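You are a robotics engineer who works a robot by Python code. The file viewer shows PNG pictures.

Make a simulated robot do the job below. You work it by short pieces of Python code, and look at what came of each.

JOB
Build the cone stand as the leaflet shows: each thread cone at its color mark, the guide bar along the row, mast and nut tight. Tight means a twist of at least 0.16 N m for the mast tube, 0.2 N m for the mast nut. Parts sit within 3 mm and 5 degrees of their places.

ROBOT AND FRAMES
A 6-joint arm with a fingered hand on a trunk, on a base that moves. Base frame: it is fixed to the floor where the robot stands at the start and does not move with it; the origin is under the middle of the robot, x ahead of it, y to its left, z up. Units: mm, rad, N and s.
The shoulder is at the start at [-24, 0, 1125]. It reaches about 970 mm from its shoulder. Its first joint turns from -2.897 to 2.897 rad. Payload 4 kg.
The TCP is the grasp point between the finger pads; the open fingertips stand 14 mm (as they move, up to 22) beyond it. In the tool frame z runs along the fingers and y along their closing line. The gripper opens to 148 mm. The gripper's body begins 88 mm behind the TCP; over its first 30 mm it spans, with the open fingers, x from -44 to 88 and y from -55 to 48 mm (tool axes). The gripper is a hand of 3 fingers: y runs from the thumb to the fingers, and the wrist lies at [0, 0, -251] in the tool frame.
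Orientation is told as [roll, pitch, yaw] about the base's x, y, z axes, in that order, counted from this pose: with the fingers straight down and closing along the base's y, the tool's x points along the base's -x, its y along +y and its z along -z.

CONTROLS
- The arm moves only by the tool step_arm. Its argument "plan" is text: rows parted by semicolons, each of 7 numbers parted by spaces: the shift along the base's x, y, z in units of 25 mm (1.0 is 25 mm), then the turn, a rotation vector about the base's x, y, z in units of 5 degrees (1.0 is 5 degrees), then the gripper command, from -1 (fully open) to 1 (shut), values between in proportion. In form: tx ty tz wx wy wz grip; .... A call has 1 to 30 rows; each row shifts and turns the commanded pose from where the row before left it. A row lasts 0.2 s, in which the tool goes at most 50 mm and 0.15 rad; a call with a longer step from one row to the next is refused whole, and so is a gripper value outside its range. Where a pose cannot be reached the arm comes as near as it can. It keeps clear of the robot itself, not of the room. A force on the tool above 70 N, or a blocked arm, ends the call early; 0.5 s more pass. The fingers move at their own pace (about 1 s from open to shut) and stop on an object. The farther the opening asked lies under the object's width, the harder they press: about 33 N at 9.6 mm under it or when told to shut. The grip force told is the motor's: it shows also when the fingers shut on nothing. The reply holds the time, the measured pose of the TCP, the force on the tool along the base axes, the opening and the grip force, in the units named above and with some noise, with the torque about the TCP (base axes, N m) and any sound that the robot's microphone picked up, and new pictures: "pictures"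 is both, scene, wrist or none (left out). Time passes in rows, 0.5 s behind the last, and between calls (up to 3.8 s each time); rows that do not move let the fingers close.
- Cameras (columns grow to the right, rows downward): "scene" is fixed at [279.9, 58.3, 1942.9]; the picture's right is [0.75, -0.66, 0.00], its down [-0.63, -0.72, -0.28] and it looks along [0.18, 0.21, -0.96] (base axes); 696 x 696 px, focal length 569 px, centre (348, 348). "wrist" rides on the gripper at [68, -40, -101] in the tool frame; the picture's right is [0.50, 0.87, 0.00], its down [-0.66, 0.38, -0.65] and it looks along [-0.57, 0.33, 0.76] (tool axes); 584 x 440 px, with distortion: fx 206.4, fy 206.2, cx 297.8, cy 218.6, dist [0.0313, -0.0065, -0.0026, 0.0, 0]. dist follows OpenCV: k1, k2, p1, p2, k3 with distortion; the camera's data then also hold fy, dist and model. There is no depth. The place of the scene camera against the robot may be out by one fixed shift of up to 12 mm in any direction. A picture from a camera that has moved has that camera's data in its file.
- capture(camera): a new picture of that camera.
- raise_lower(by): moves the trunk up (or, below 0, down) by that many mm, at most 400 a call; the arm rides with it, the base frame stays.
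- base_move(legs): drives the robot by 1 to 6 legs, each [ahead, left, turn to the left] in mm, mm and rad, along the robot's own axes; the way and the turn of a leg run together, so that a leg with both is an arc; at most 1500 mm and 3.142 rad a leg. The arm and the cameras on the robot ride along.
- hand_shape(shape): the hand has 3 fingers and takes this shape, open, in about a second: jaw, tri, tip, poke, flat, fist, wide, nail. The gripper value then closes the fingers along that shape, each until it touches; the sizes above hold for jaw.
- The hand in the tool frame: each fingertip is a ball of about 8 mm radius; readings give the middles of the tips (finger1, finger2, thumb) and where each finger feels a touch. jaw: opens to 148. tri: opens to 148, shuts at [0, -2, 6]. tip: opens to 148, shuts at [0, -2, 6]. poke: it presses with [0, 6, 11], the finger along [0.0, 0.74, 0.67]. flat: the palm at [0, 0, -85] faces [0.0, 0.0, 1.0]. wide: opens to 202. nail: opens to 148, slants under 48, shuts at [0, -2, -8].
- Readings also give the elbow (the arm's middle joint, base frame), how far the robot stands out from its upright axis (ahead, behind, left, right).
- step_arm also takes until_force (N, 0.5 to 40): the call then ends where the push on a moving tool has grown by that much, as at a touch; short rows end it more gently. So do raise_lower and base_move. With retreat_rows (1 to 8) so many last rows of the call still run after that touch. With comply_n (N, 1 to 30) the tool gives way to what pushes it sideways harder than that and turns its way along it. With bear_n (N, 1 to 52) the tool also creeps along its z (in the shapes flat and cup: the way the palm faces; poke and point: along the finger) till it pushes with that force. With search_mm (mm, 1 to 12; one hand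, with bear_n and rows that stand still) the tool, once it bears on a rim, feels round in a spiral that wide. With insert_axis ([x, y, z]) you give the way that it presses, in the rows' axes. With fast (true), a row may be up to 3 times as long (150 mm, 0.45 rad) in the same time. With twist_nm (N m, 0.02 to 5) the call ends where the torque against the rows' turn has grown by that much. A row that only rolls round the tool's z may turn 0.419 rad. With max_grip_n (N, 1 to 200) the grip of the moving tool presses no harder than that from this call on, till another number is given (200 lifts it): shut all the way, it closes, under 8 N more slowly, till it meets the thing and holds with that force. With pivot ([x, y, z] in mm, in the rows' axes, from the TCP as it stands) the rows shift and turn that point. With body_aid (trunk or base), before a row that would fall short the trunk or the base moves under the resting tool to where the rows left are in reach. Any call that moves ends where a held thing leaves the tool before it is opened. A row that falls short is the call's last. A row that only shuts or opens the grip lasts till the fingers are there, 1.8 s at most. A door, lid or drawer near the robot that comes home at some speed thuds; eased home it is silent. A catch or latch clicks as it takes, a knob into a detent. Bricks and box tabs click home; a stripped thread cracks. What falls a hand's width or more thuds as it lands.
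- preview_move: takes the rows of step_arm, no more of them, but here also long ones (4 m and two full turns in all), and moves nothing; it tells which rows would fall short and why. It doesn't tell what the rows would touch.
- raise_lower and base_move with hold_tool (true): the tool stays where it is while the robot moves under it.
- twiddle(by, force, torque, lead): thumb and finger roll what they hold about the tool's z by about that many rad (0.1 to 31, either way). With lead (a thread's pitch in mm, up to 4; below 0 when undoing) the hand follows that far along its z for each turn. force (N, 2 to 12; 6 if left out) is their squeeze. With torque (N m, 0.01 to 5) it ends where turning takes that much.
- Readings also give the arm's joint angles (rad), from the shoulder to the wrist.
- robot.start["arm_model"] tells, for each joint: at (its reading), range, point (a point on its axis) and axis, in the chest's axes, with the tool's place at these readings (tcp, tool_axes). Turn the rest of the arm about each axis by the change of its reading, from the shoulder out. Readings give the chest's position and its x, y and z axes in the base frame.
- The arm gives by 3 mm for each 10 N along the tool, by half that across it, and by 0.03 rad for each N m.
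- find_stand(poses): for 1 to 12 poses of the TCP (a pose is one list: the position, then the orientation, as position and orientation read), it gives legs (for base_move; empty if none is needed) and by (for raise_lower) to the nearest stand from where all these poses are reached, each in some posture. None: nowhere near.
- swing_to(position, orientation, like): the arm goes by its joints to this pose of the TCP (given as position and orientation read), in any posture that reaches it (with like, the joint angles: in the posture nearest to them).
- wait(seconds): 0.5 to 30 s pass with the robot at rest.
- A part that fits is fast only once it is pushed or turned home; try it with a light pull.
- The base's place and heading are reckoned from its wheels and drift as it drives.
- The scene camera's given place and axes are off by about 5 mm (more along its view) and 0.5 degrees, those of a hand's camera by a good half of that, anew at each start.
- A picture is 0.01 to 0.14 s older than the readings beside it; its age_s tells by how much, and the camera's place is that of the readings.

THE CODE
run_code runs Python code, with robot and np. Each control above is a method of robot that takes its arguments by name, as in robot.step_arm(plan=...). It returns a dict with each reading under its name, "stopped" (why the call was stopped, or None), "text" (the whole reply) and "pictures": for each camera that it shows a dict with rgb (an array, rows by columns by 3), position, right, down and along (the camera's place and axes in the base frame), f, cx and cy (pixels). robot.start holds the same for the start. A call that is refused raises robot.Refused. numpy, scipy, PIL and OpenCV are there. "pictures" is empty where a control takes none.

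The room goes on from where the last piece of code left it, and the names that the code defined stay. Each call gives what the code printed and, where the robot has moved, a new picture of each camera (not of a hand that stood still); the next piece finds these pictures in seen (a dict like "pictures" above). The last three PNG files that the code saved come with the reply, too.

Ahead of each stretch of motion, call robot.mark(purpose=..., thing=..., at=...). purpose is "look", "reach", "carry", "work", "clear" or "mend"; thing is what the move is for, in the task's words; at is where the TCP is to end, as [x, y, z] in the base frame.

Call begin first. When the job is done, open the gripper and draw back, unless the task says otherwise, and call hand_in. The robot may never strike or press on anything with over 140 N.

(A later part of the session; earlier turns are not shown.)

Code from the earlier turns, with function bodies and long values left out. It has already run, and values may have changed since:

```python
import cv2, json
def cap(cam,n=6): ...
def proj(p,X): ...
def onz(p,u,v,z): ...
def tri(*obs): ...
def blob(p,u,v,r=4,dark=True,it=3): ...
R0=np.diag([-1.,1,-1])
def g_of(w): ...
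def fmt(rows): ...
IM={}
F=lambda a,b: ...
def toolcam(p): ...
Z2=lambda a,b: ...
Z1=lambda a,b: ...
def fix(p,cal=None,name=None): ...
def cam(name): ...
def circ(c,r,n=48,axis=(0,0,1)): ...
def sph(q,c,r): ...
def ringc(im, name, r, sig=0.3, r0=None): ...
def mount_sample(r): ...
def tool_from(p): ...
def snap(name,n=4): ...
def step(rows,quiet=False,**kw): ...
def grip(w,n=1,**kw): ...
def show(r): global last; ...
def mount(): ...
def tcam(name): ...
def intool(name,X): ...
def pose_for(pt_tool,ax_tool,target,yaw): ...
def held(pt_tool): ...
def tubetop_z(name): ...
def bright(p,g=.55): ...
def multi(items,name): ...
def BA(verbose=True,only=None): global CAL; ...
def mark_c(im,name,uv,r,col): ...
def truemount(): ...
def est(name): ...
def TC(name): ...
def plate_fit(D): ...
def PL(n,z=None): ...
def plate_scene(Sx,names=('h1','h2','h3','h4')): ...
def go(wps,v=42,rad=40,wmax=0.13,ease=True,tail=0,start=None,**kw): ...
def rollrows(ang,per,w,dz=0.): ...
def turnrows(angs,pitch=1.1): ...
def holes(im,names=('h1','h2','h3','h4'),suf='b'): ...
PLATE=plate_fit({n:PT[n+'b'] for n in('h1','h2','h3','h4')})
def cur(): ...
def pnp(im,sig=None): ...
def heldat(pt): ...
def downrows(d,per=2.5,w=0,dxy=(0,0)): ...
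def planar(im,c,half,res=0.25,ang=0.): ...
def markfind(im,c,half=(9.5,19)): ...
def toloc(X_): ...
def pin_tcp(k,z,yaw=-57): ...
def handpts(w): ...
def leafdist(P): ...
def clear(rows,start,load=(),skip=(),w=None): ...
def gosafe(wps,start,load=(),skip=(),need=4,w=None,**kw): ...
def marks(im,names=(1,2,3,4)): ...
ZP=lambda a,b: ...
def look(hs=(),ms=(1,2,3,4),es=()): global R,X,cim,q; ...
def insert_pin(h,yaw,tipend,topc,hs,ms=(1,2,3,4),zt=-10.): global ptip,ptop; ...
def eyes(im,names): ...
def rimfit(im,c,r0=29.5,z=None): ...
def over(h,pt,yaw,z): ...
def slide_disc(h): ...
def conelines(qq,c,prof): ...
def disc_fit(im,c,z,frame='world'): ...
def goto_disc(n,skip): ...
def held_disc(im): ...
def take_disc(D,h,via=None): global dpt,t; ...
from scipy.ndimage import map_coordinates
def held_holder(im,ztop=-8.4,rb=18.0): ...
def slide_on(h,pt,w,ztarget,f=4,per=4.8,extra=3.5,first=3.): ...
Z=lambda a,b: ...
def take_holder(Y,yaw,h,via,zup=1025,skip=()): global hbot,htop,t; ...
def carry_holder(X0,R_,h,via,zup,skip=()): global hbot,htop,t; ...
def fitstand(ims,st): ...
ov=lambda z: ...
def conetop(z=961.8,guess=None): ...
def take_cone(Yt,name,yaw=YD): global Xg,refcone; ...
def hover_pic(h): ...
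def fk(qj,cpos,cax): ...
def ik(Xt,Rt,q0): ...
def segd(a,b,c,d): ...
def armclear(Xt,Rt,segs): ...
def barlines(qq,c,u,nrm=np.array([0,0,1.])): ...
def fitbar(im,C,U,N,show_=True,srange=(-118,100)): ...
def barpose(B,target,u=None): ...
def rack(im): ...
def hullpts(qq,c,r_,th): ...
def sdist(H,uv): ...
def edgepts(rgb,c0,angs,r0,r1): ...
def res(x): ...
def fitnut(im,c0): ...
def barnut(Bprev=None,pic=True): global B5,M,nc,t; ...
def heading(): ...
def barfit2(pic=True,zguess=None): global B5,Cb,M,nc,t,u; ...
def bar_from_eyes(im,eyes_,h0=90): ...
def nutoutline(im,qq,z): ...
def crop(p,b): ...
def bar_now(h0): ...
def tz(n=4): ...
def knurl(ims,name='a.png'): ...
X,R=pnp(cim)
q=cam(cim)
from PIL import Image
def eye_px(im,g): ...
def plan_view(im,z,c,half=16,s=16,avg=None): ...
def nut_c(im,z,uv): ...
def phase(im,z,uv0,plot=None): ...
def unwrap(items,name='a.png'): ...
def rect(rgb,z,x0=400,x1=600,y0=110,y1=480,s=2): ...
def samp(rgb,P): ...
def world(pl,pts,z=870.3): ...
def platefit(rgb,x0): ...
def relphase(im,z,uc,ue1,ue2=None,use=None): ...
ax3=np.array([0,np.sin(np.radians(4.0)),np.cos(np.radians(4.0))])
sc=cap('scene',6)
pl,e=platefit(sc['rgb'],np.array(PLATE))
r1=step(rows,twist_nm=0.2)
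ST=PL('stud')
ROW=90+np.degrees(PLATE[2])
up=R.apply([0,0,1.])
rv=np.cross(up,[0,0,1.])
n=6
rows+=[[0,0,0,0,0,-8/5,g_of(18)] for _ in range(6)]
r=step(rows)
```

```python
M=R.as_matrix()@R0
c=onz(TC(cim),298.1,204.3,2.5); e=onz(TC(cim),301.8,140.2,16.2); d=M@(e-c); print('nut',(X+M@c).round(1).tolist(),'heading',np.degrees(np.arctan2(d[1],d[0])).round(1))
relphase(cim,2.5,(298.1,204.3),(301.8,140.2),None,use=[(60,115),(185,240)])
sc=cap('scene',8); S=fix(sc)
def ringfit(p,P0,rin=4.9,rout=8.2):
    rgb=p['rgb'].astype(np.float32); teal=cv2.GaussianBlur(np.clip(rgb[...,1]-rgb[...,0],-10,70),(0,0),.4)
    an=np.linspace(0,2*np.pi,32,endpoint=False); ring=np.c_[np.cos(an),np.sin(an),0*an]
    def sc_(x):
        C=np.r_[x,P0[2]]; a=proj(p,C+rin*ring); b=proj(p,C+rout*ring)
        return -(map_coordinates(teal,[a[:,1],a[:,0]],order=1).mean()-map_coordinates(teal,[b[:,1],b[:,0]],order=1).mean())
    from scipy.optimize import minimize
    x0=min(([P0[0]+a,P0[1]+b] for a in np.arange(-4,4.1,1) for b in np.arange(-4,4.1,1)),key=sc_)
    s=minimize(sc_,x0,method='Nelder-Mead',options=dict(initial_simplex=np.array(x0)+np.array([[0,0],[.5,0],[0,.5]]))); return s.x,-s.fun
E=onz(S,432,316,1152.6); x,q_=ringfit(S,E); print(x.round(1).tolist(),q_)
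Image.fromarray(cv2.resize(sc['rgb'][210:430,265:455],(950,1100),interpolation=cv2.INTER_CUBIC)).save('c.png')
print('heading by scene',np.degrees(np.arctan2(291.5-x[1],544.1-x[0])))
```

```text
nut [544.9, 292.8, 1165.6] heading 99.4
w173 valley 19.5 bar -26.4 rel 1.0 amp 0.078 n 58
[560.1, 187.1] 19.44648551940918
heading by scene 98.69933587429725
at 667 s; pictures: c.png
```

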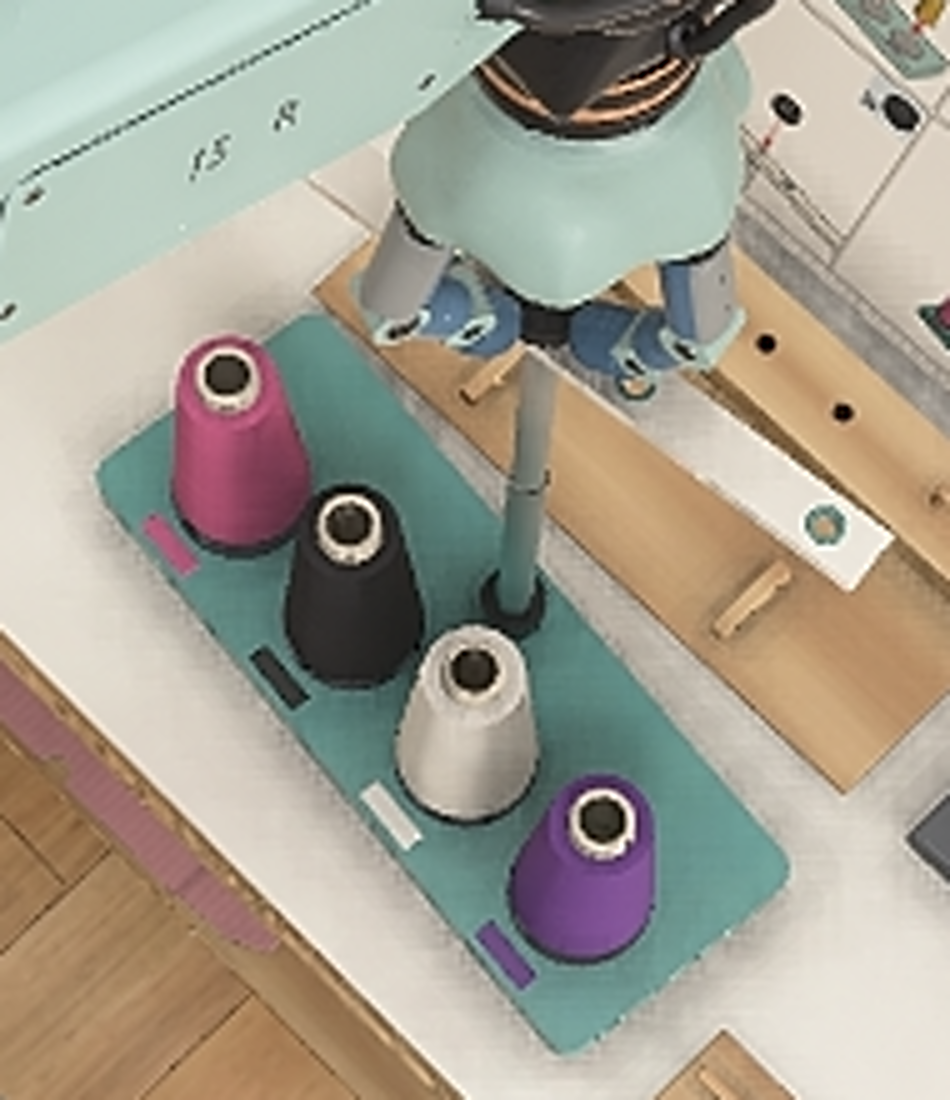

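```python
robot.mark(purpose='work',thing='guide bar',at=[546.0,288.3,1168.5])
n=4
rows=[[-0.3/n/25,-3.3/n/25,0.1/25,0,0,-11.6/n/5,g_of(18 if i<2 else 22)] for i in range(n)]+[[0]*6+[g_of(22)]]
r=step(rows)
print(r['fingertips'],r.get('touch'))
look()
multi([(IM[cim],(250,130,350,230),8,None)],'b.png')
sc=cap('scene',8); S=fix(sc)
x,q_=ringfit(S,np.array([539.3,184.3,1152.6])); print(x.round(1).tolist(),q_)
Image.fromarray(cv2.resize(sc['rgb'][210:430,265:455],(950,1100),interpolation=cv2.INTER_CUBIC)).save('c.png')
```

```text
t 668.2 pos [546.8, 288.2, 1169.1] ori [0.0, 0.006, -2.065] F [0.4, 0.0, -0.8] T [0.03, -0.01, 0.02] w 24.9 ff 10.9 stopped: None
  extra: {'touch': [[11.1, 4.6, 5.6], [-10.2, 5.6, 4.8], [0.1, -14.2, 5.1]]}
[[16.2, 6.5, 4.6], [-14.5, 7.7, 4.8], [0.2, -19.3, 5.4]] [[11.1, 4.6, 5.6], [-10.2, 5.6, 4.8], [0.1, -14.2, 5.1]]
w174 tcp [547.13, 287.11, 1169.28] [0.0024, 0.0076, -2.0635]
  m3 [3.26, -1.17]
w174 corr [-2.1  0.8  0.1  0.6  1.5 -0.5] res 0.8 tcp [545.5, 288.57, 1169.15] [0.0008, 0.0074, -2.064]
[546.8, 184.2] 21.589147567749023
at 668 s; pictures: scene, wrist, b.png, c.png
```

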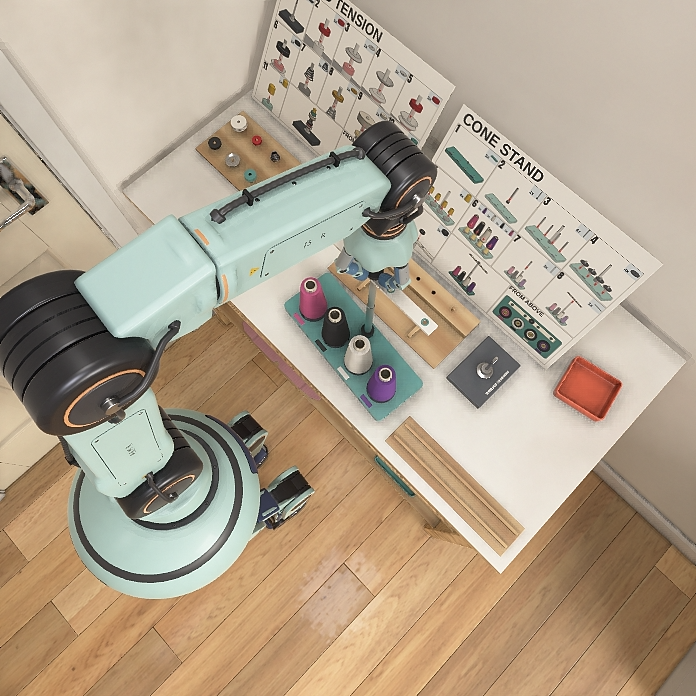

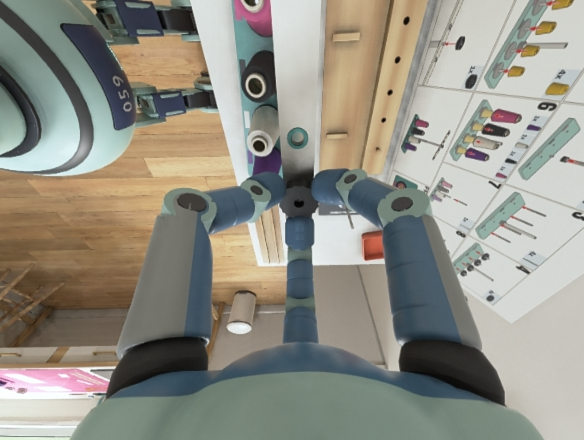

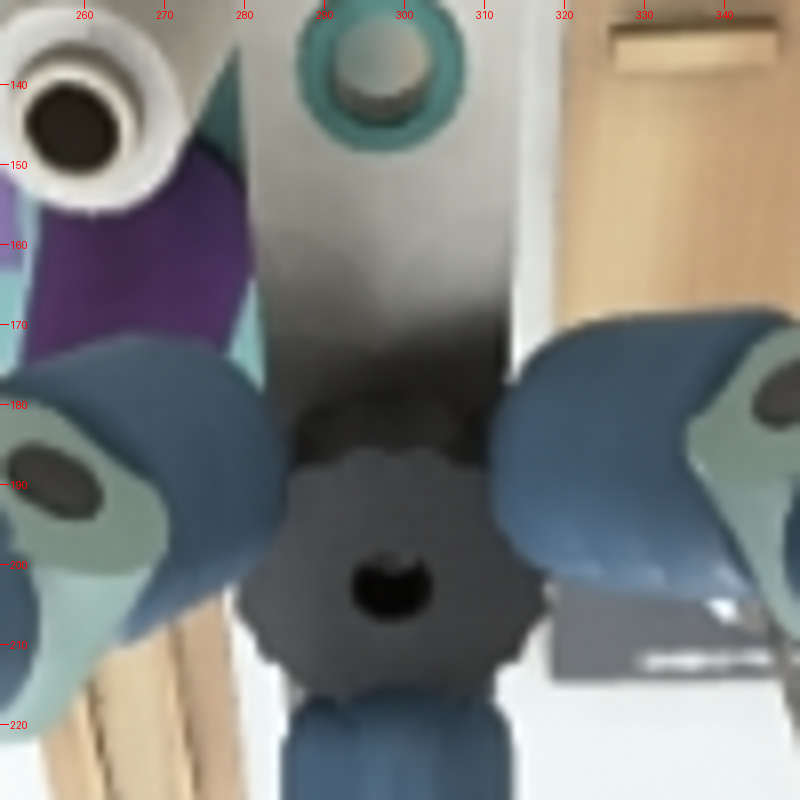

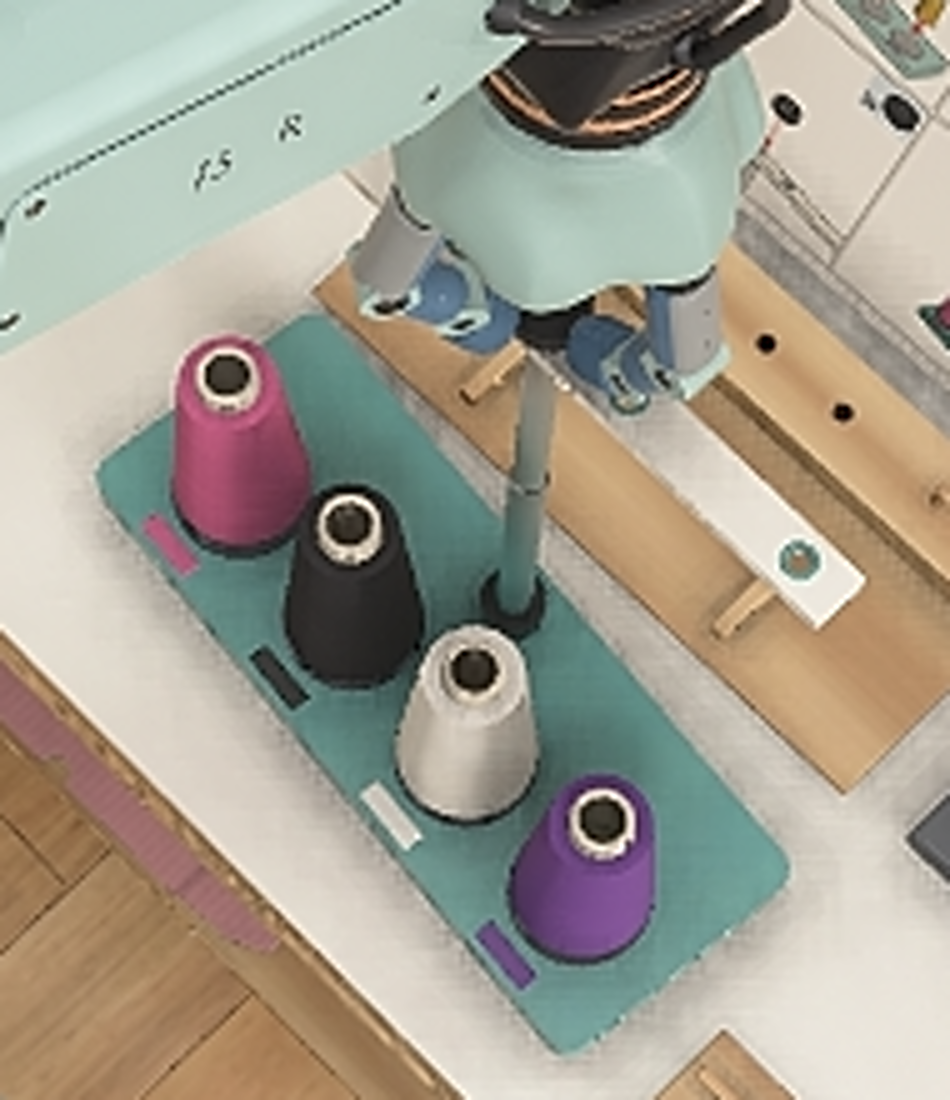

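```python
rows=[[0,0,0,0,0,-2.3/5,g_of(22)] for i in range(2)]+[[0]*6+[g_of(22)]]
r=step(rows)
print(r['fingertips'],r.get('touch'))
look()
sc=cap('scene',8); S=fix(sc)
x,q_=ringfit(S,np.array([540,184.3,1152.6])); print(x.round(1).tolist(),q_,np.degrees(np.arctan2(289.2-x[1],544.05-x[0])))
multi([(IM[cim],(250,120,350,230),8,None)],'b.png')
```

```text
t 669.0 pos [546.9, 288.1, 1169.1] ori [0.001, 0.003, -2.145] F [1.1, -0.1, 0.3] T [-0.02, -0.03, 0.03] w 25.3 ff 12.1 stopped: None
  extra: {'touch': [[11.8, 4.8, 4.0], [-11.0, 5.5, 4.8], [-0.2, -13.6, 4.8]]}
[[15.9, 7.8, 4.8], [-14.5, 7.7, 4.8], [0.2, -19.3, 5.4]] [[11.8, 4.8, 4.0], [-11.0, 5.5, 4.8], [-0.2, -13.6, 4.8]]
w175 tcp [545.01, 289.0, 1169.78] [0.0025, 0.0062, -2.1444]
  m3 [0.81, 1.42]
w175 corr [-0.4 -0.8  0.3 -0.8  0.4  0.1] res 0.4 tcp [545.28, 288.73, 1169.93] [0.0025, 0.0053, -2.1443]
[536.5, 184.1] 20.708078384399414 85.87470869722921
at 669 s; pictures: scene, wrist, b.png
```

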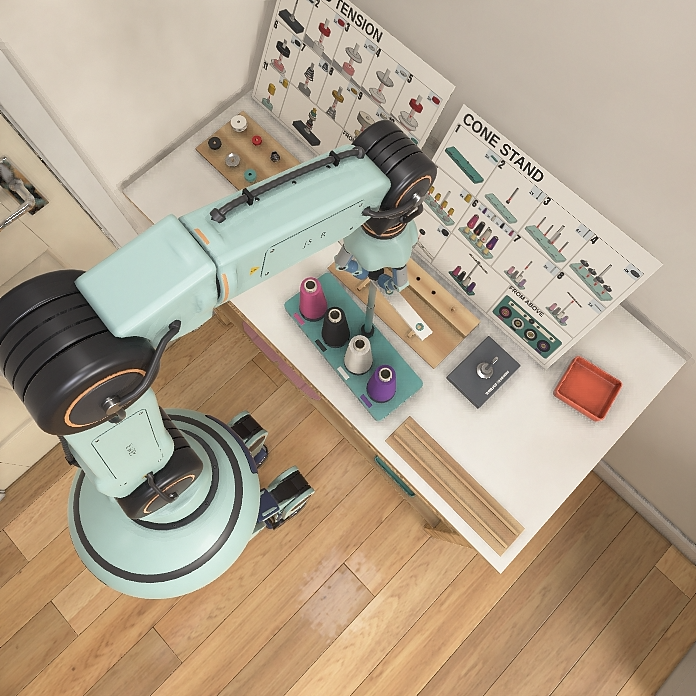

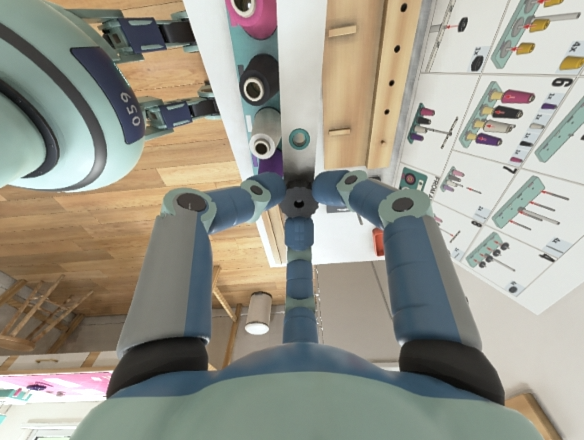

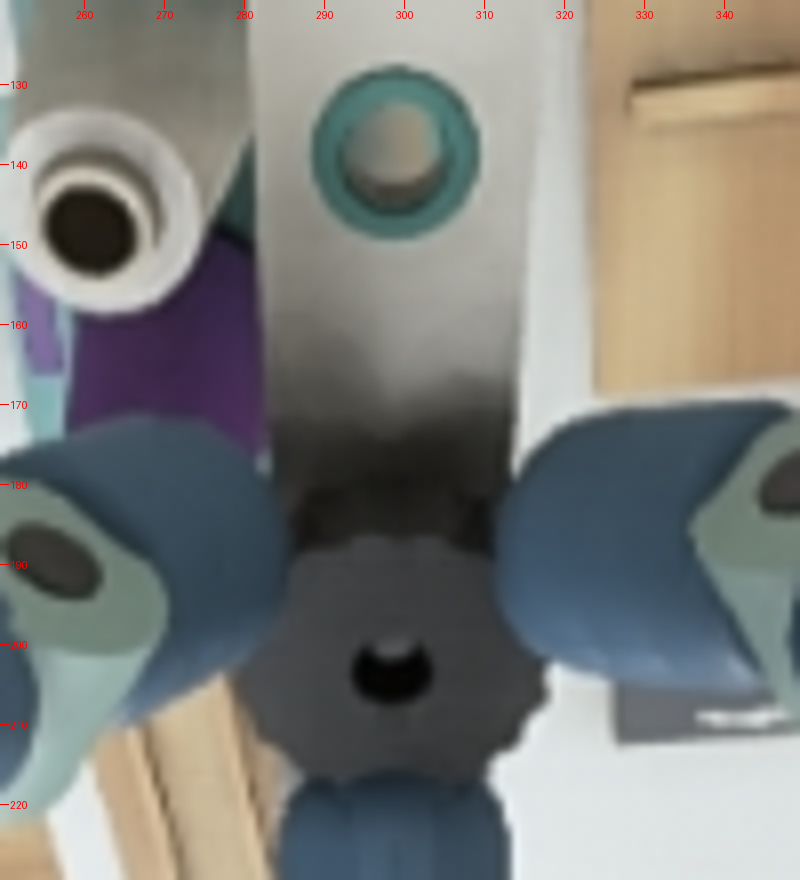

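```python
robot.mark(purpose='clear',thing='mast nut',at=[545.5,288.5,1215])
rows=[[0,0,0,0,0,0,g_of(40)]]+[[0,0,d/25,0,0,0,g_of(w)] for d,w in ((6,42),(12,46),(16,52),(12,56))]
r=step(rows)
look()
sc=cap('scene',8); S=fix(sc)
Image.fromarray(cv2.resize(sc['rgb'][210:430,265:455],(950,1100),interpolation=cv2.INTER_CUBIC)).save('c.png')
multi([(IM[cim],(240,100,360,260),6,None)],'b.png')
```

```text
t 671.1 pos [544.6, 287.4, 1214.3] ori [0.001, 0.004, -2.143] F [-0.1, 0.2, -0.7] T [0.01, 0.0, 0.0] w 55.4 ff 0.1 stopped: None
w176 tcp [543.45, 286.02, 1216.75] [0.0024, 0.0051, -2.1468]
  m3 [-0.81, -1.72]  m4 [-0.55, -1.07]
w176 corr [ 0.4  0.8 -0.2  0.8 -0.4 -0.1] res 0.8 tcp [544.55, 287.54, 1216.32] [0.0023, 0.0059, -2.1469]
at 671 s; pictures: scene, wrist, c.png, b.png
```

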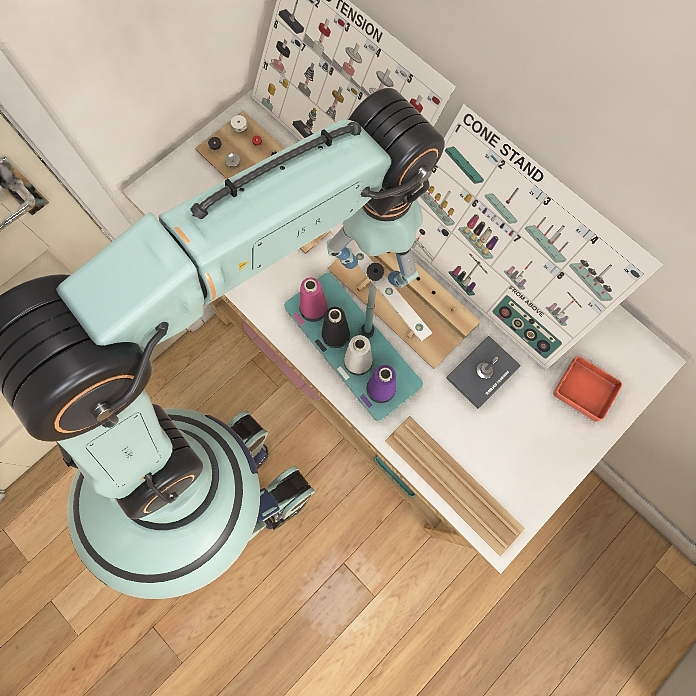

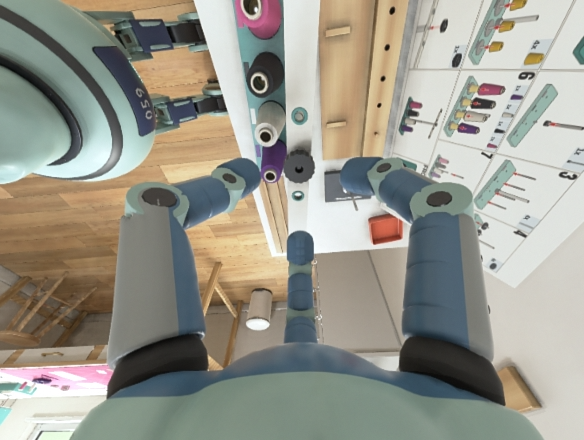

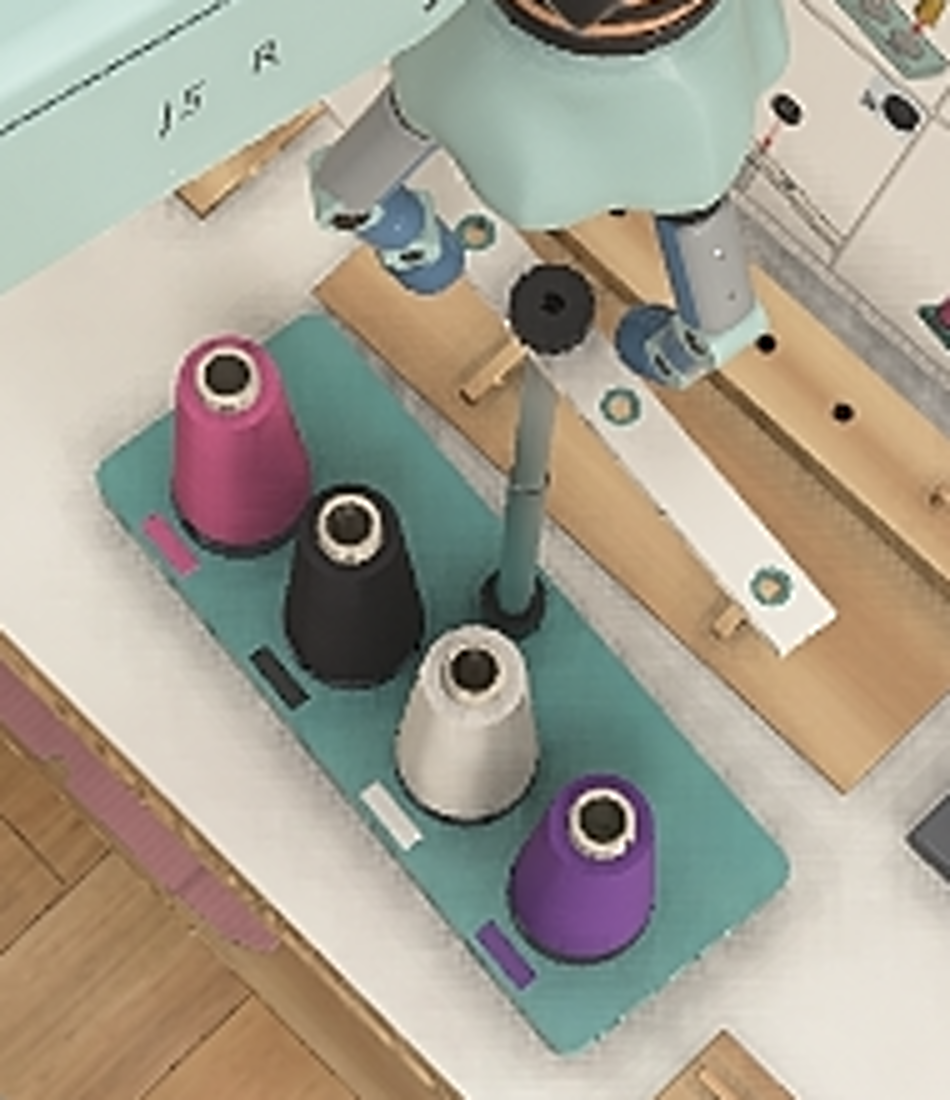

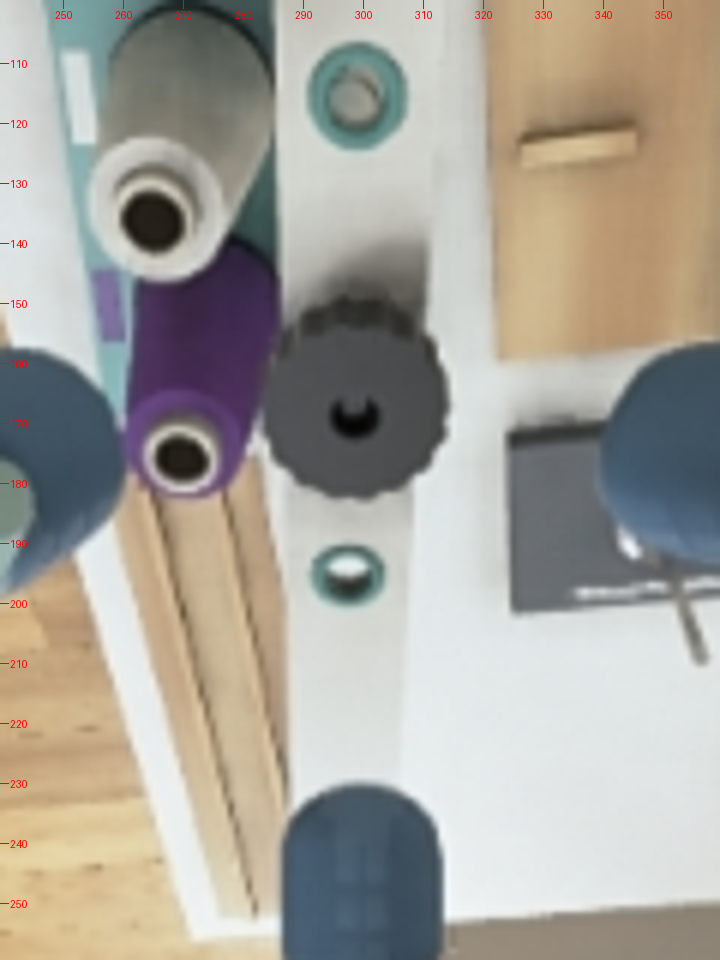

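```python
E={}
for s_,uv in {35:(360.0,256.2),-35:(388.7,291.0),-105:(418.7,326.6)}.items():
    x,q_=ringfit(S,onz(S,*uv,1152.6)); E[s_]=x; print(s_,x.round(2).tolist(),round(q_,1))
A=np.array([[1,s_] for s_ in E]); co=np.linalg.lstsq(A,np.array(list(E.values())),rcond=None)[0]
print('scene: bar centre',co[0].round(2).tolist(),'heading',np.degrees(np.arctan2(co[1][1],co[1][0])).round(2),'scale',np.linalg.norm(co[1]).round(4),'row',round(ROW,2))
nb=blob(sc,375.2,270.0,r=3.0); print('scene nut',nb,onz(S,*nb,1166.3).round(2).tolist())
z=X[2]-1166.3; M=R.as_matrix()@R0
c=onz(TC(cim),298.5,168.3,z); e1=onz(TC(cim),298.9,115.6,z+13.7); e2=onz(TC(cim),297.4,195.2,z+13.7); d=M@(e1-e2)
print('wrist nut',(X+M@c).round(2).tolist(),'bar centre',(X+M@(e1+e2)/2).round(2).tolist(),'heading',np.degrees(np.arctan2(d[1],d[0])).round(2),np.linalg.norm(d).round(1))
relphase(cim,z,(298.5,168.3),(298.9,115.6),(297.4,195.2))
# triangulate nut
print('stud',ST.round(2).tolist())
pl,e=platefit(sc['rgb'],np.array(PLATE)); print('plate',pl.round(4).tolist())
for n_,uv in {'h1':(309.7,284.6),'h2':(334.5,314.5),'h3':(359.2,343.6),'h4':(385.0,374.0)}.items():
    b=blob(sc,*uv,r=5.0); out=[]
    for zz in (985,990,995): out.append((onz(S,*b,zz)-PL(n_))[:2].round(1).tolist())
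    print(n_,b.round(1).tolist(),out)
```

```text
35 [545.51, 323.47] 11.3
-35 [540.36, 253.59] 17.5
-105 [535.3, 183.84] 19.7
scene: bar centre [542.94, 288.54] heading 85.82 scale 1.0 row 87.39
scene nut [375.2 270.2] [542.98, 287.16, 1166.3]
wrist nut [544.14, 289.63, 1166.3] bar centre [543.85, 289.65, 1152.6] heading 85.86 69.9
w176 valley 18.5 bar -28.9 rel 2.3 amp 0.046 n 136
stud [544.05, 289.17, 870.3]
plate [491.8816, 291.3522, -0.0464]
h1 [309.9, 284.6] [[1.4, 1.0], [0.2, -0.8], [-0.9, -2.6]]
h2 [334.3, 314.6] [[0.1, -0.8], [-1.0, -2.3], [-2.1, -3.7]]
h3 [359.3, 343.6] [[0.8, 0.1], [-0.3, -1.0], [-1.4, -2.0]]
h4 [385.1, 373.6] [[1.5, 0.9], [0.4, 0.2], [-0.7, -0.4]]
at 671 s; pictures: none, as the robot has not moved
```

```python
rows=[[-10/25,0,22/25,0,0,0,g_of(70)],[-25/25,0,22/25,0,0,0,g_of(100)],[-35/25,0,16/25,0,0,0,g_of(130)],[-30/25,0,8/25,0,0,0,-1],[-15/25,0,2/25,0,0,0,-1]]
print(robot.preview_move(plan=fmt(rows))['text'])
```

```text
every row is in reach
fingertips at the last pose, as now bent (base frame): [[463.0, 304.0, 1279.0], [429.0, 252.0, 1279.0], [400.0, 308.0, 1279.0]]
at 671 s; pictures: scene, wrist
```

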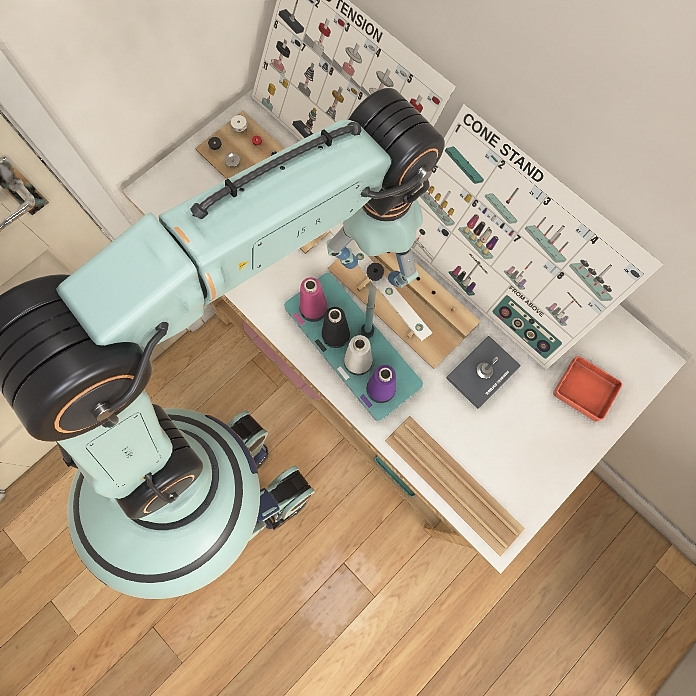

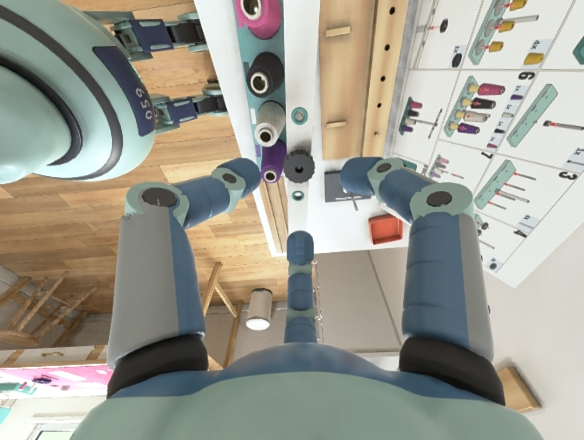

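```python
robot.mark(purpose='clear',thing='cone stand',at=[430,287.5,1285])
r=step(rows)
look(ms=())
sc=cap('scene',8); S=fix(sc)
Image.fromarray(cv2.resize(sc['rgb'][90:430,265:675],(1435,1190),interpolation=cv2.INTER_CUBIC)).save('c.png')
w=cap('wrist',4); Image.fromarray(cv2.resize(w['rgb'][0:260,230:500],(1080,1040),interpolation=cv2.INTER_CUBIC)).save('b.png')
```

```text
t 672.6 pos [431.6, 289.1, 1284.4] ori [0.001, 0.004, -2.143] F [-0.8, 0.6, -0.5] T [-0.04, -0.01, 0.02] w 145.0 ff 0.1 stopped: None
w177 tcp [430.0, 288.69, 1284.39] [0.0027, 0.0061, -2.1459]
at 673 s; pictures: scene, wrist, c.png, b.png
```

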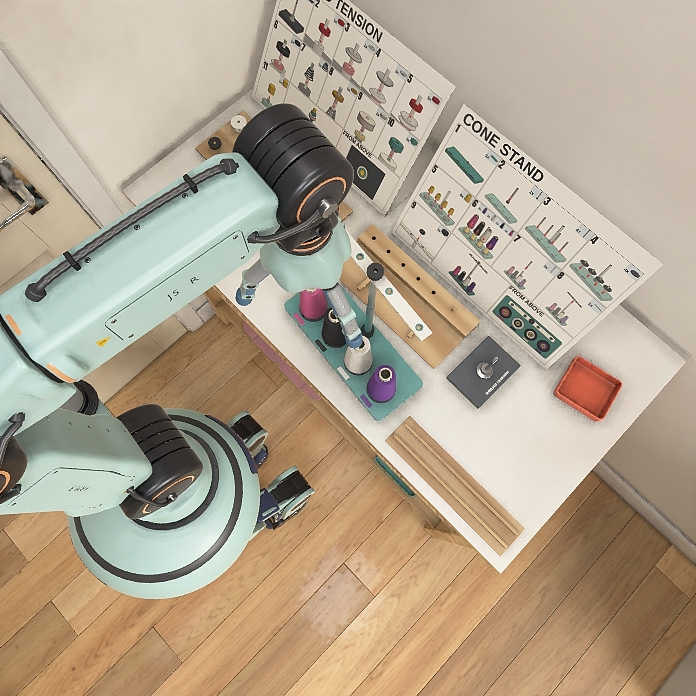

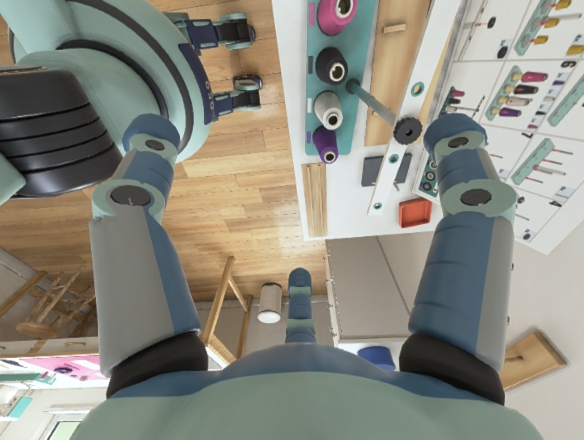

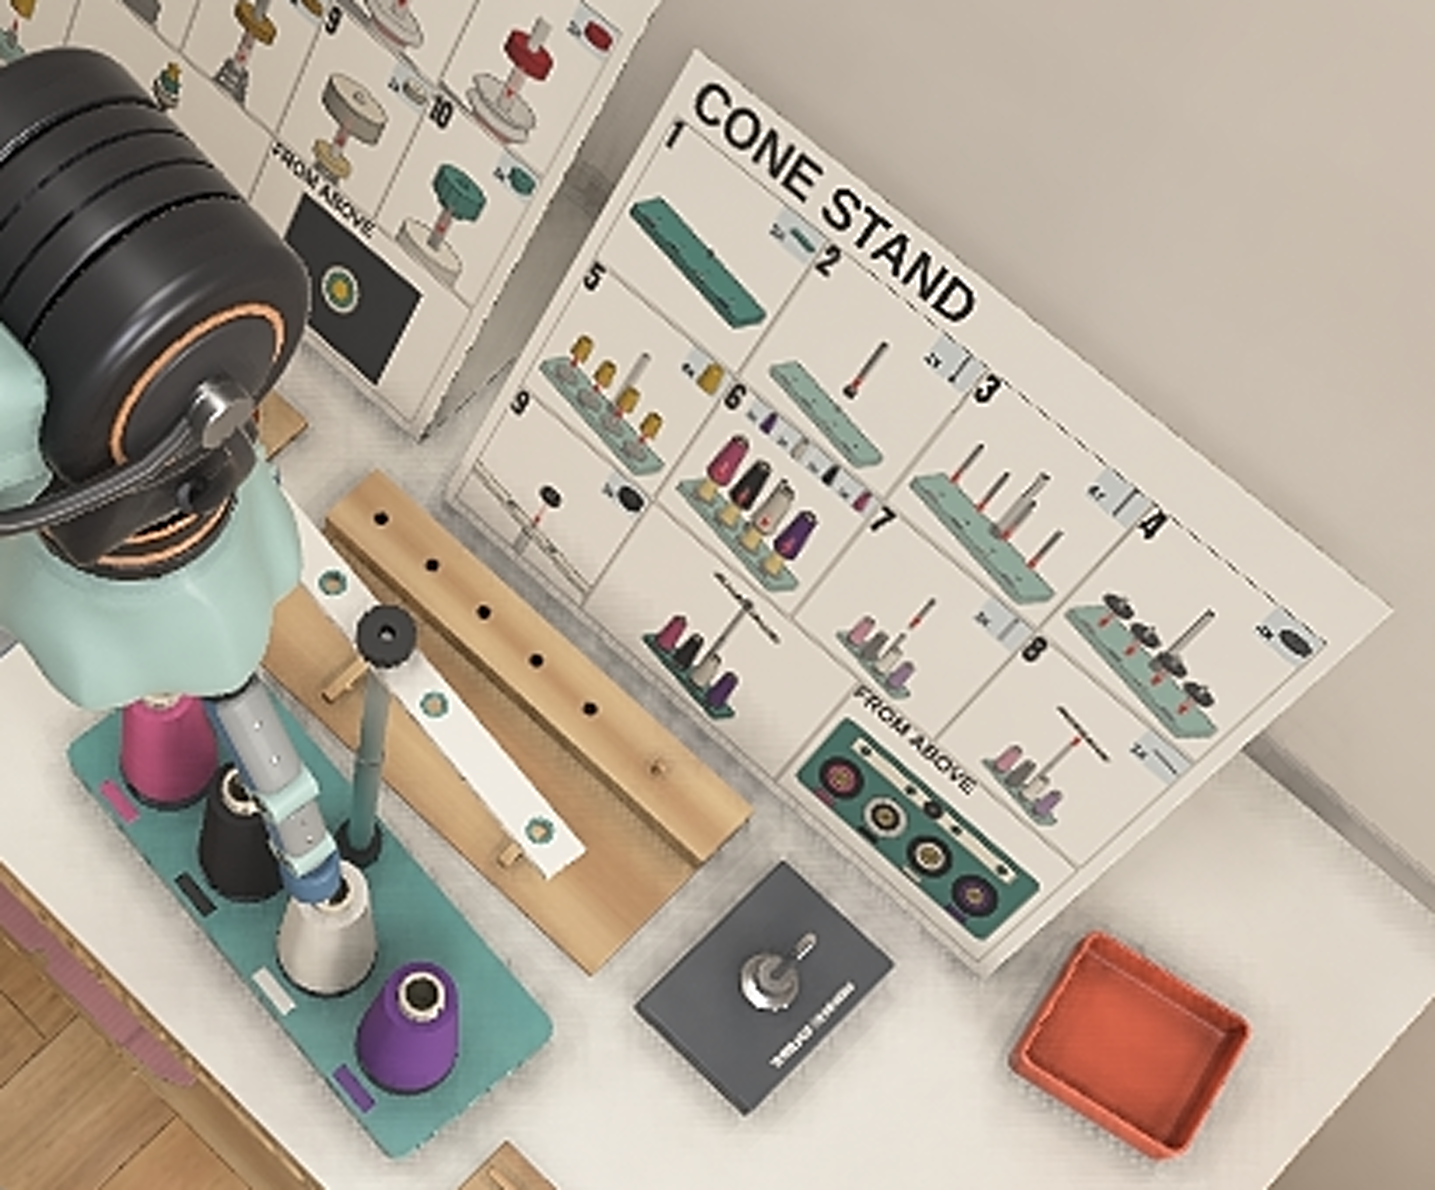

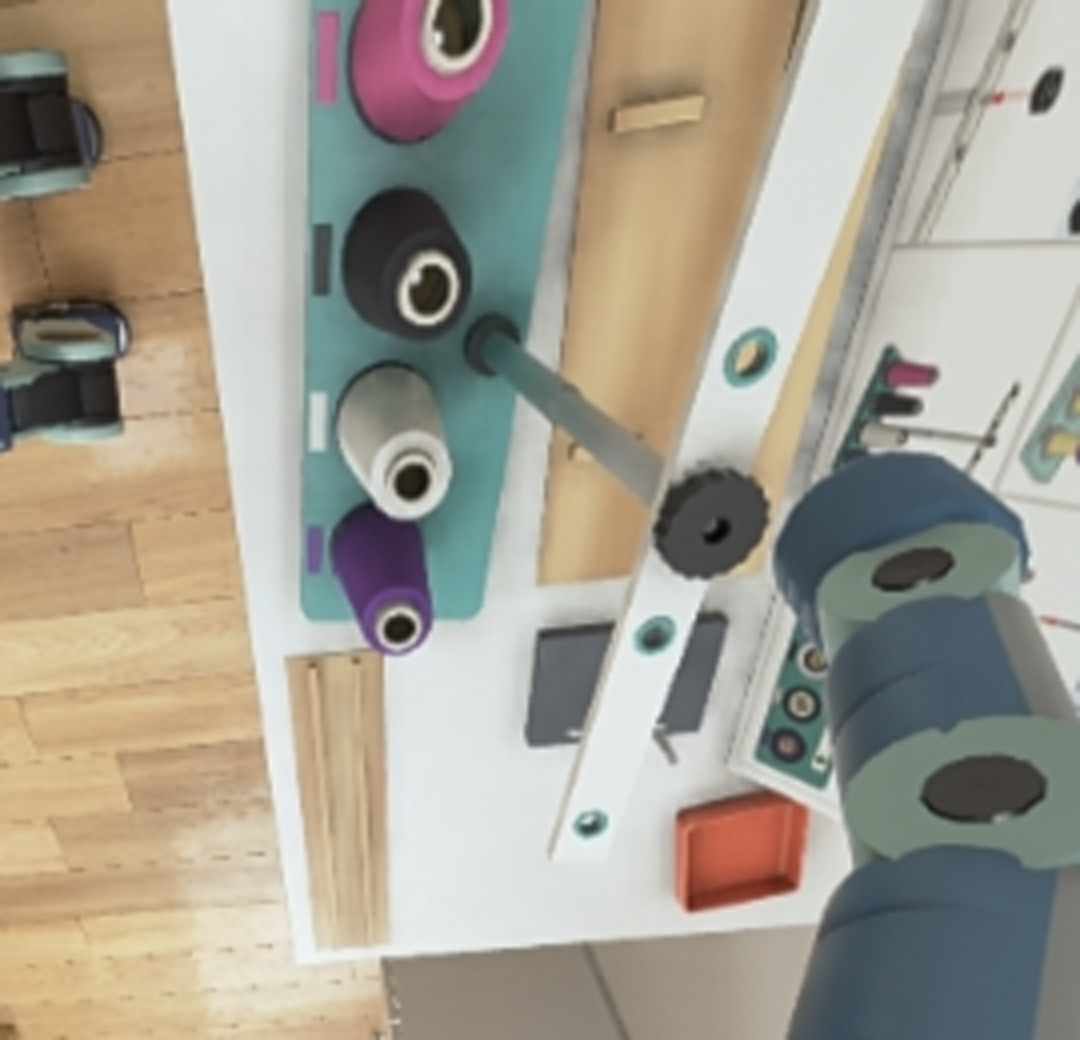

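```python
def barstate():
    sc=cap('scene',8); S=fix(sc); E={}
    for s_,uv in {35:(360.0,256.2),-35:(388.7,291.0),-105:(418.7,326.6)}.items():
        E[s_]=ringfit(S,onz(S,*uv,1152.6))[0]
    A=np.array([[1,s_] for s_ in E]); co=np.linalg.lstsq(A,np.array(list(E.values())),rcond=None)[0]
    print('bar centre',co[0].round(2).tolist(),'heading',np.degrees(np.arctan2(co[1][1],co[1][0])).round(2)); return S
barstate()
r=robot.wait(seconds=10); print(r.get('heard'))
S=barstate()
look(); 
w=cap('wrist',4)
u=blob(IM[cim],408.7,132.0,r=4.5); print(u, onz(q,*u,1166.3).round(1).tolist(), tri((q,*u),(S,375.2,270.4)))
```

```text
bar centre [543.07, 288.62] heading 85.73
None
bar centre [543.07, 288.62] heading 85.73
w178 tcp [429.52, 288.67, 1284.51] [0.0014, 0.0051, -2.1461]
  m2 [0.86, 0.1]  m3 [0.33, 0.14]  m4 [0.91, 1.58]
w178 corr [-0.4 -0.1  0.4 -0.3  0.5 -0.1] res 1.6 tcp [429.75, 289.12, 1284.71] [0.0012, 0.0045, -2.1462]
[409.6 132.8] [543.6, 289.2, 1166.3] (array([ 544.4,  288.1, 1163.3]), [0.6, 0.6])
at 683 s; pictures: scene, wrist
```

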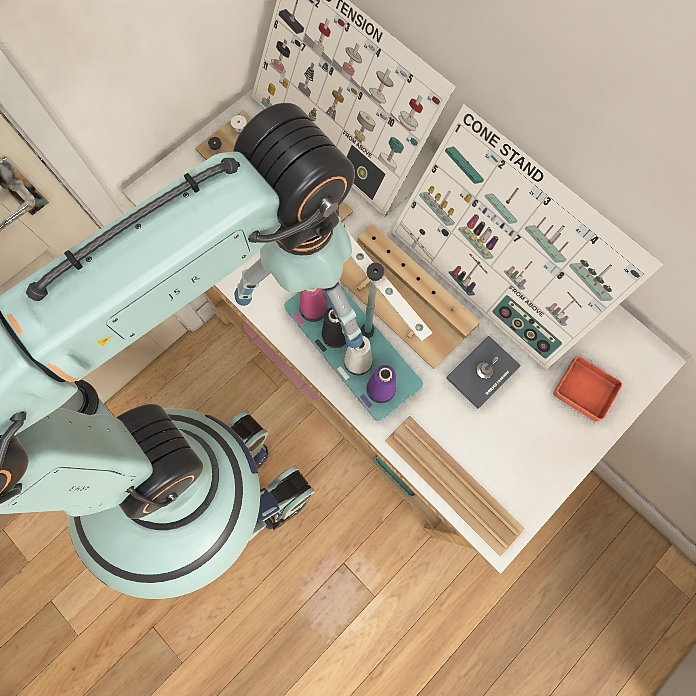

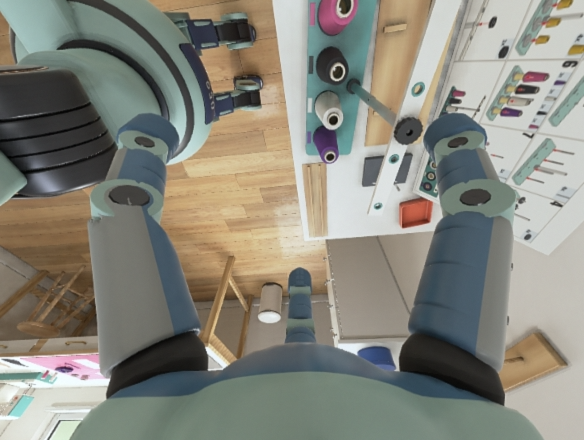

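Request:
hand_in()

```text
Handed in.
```

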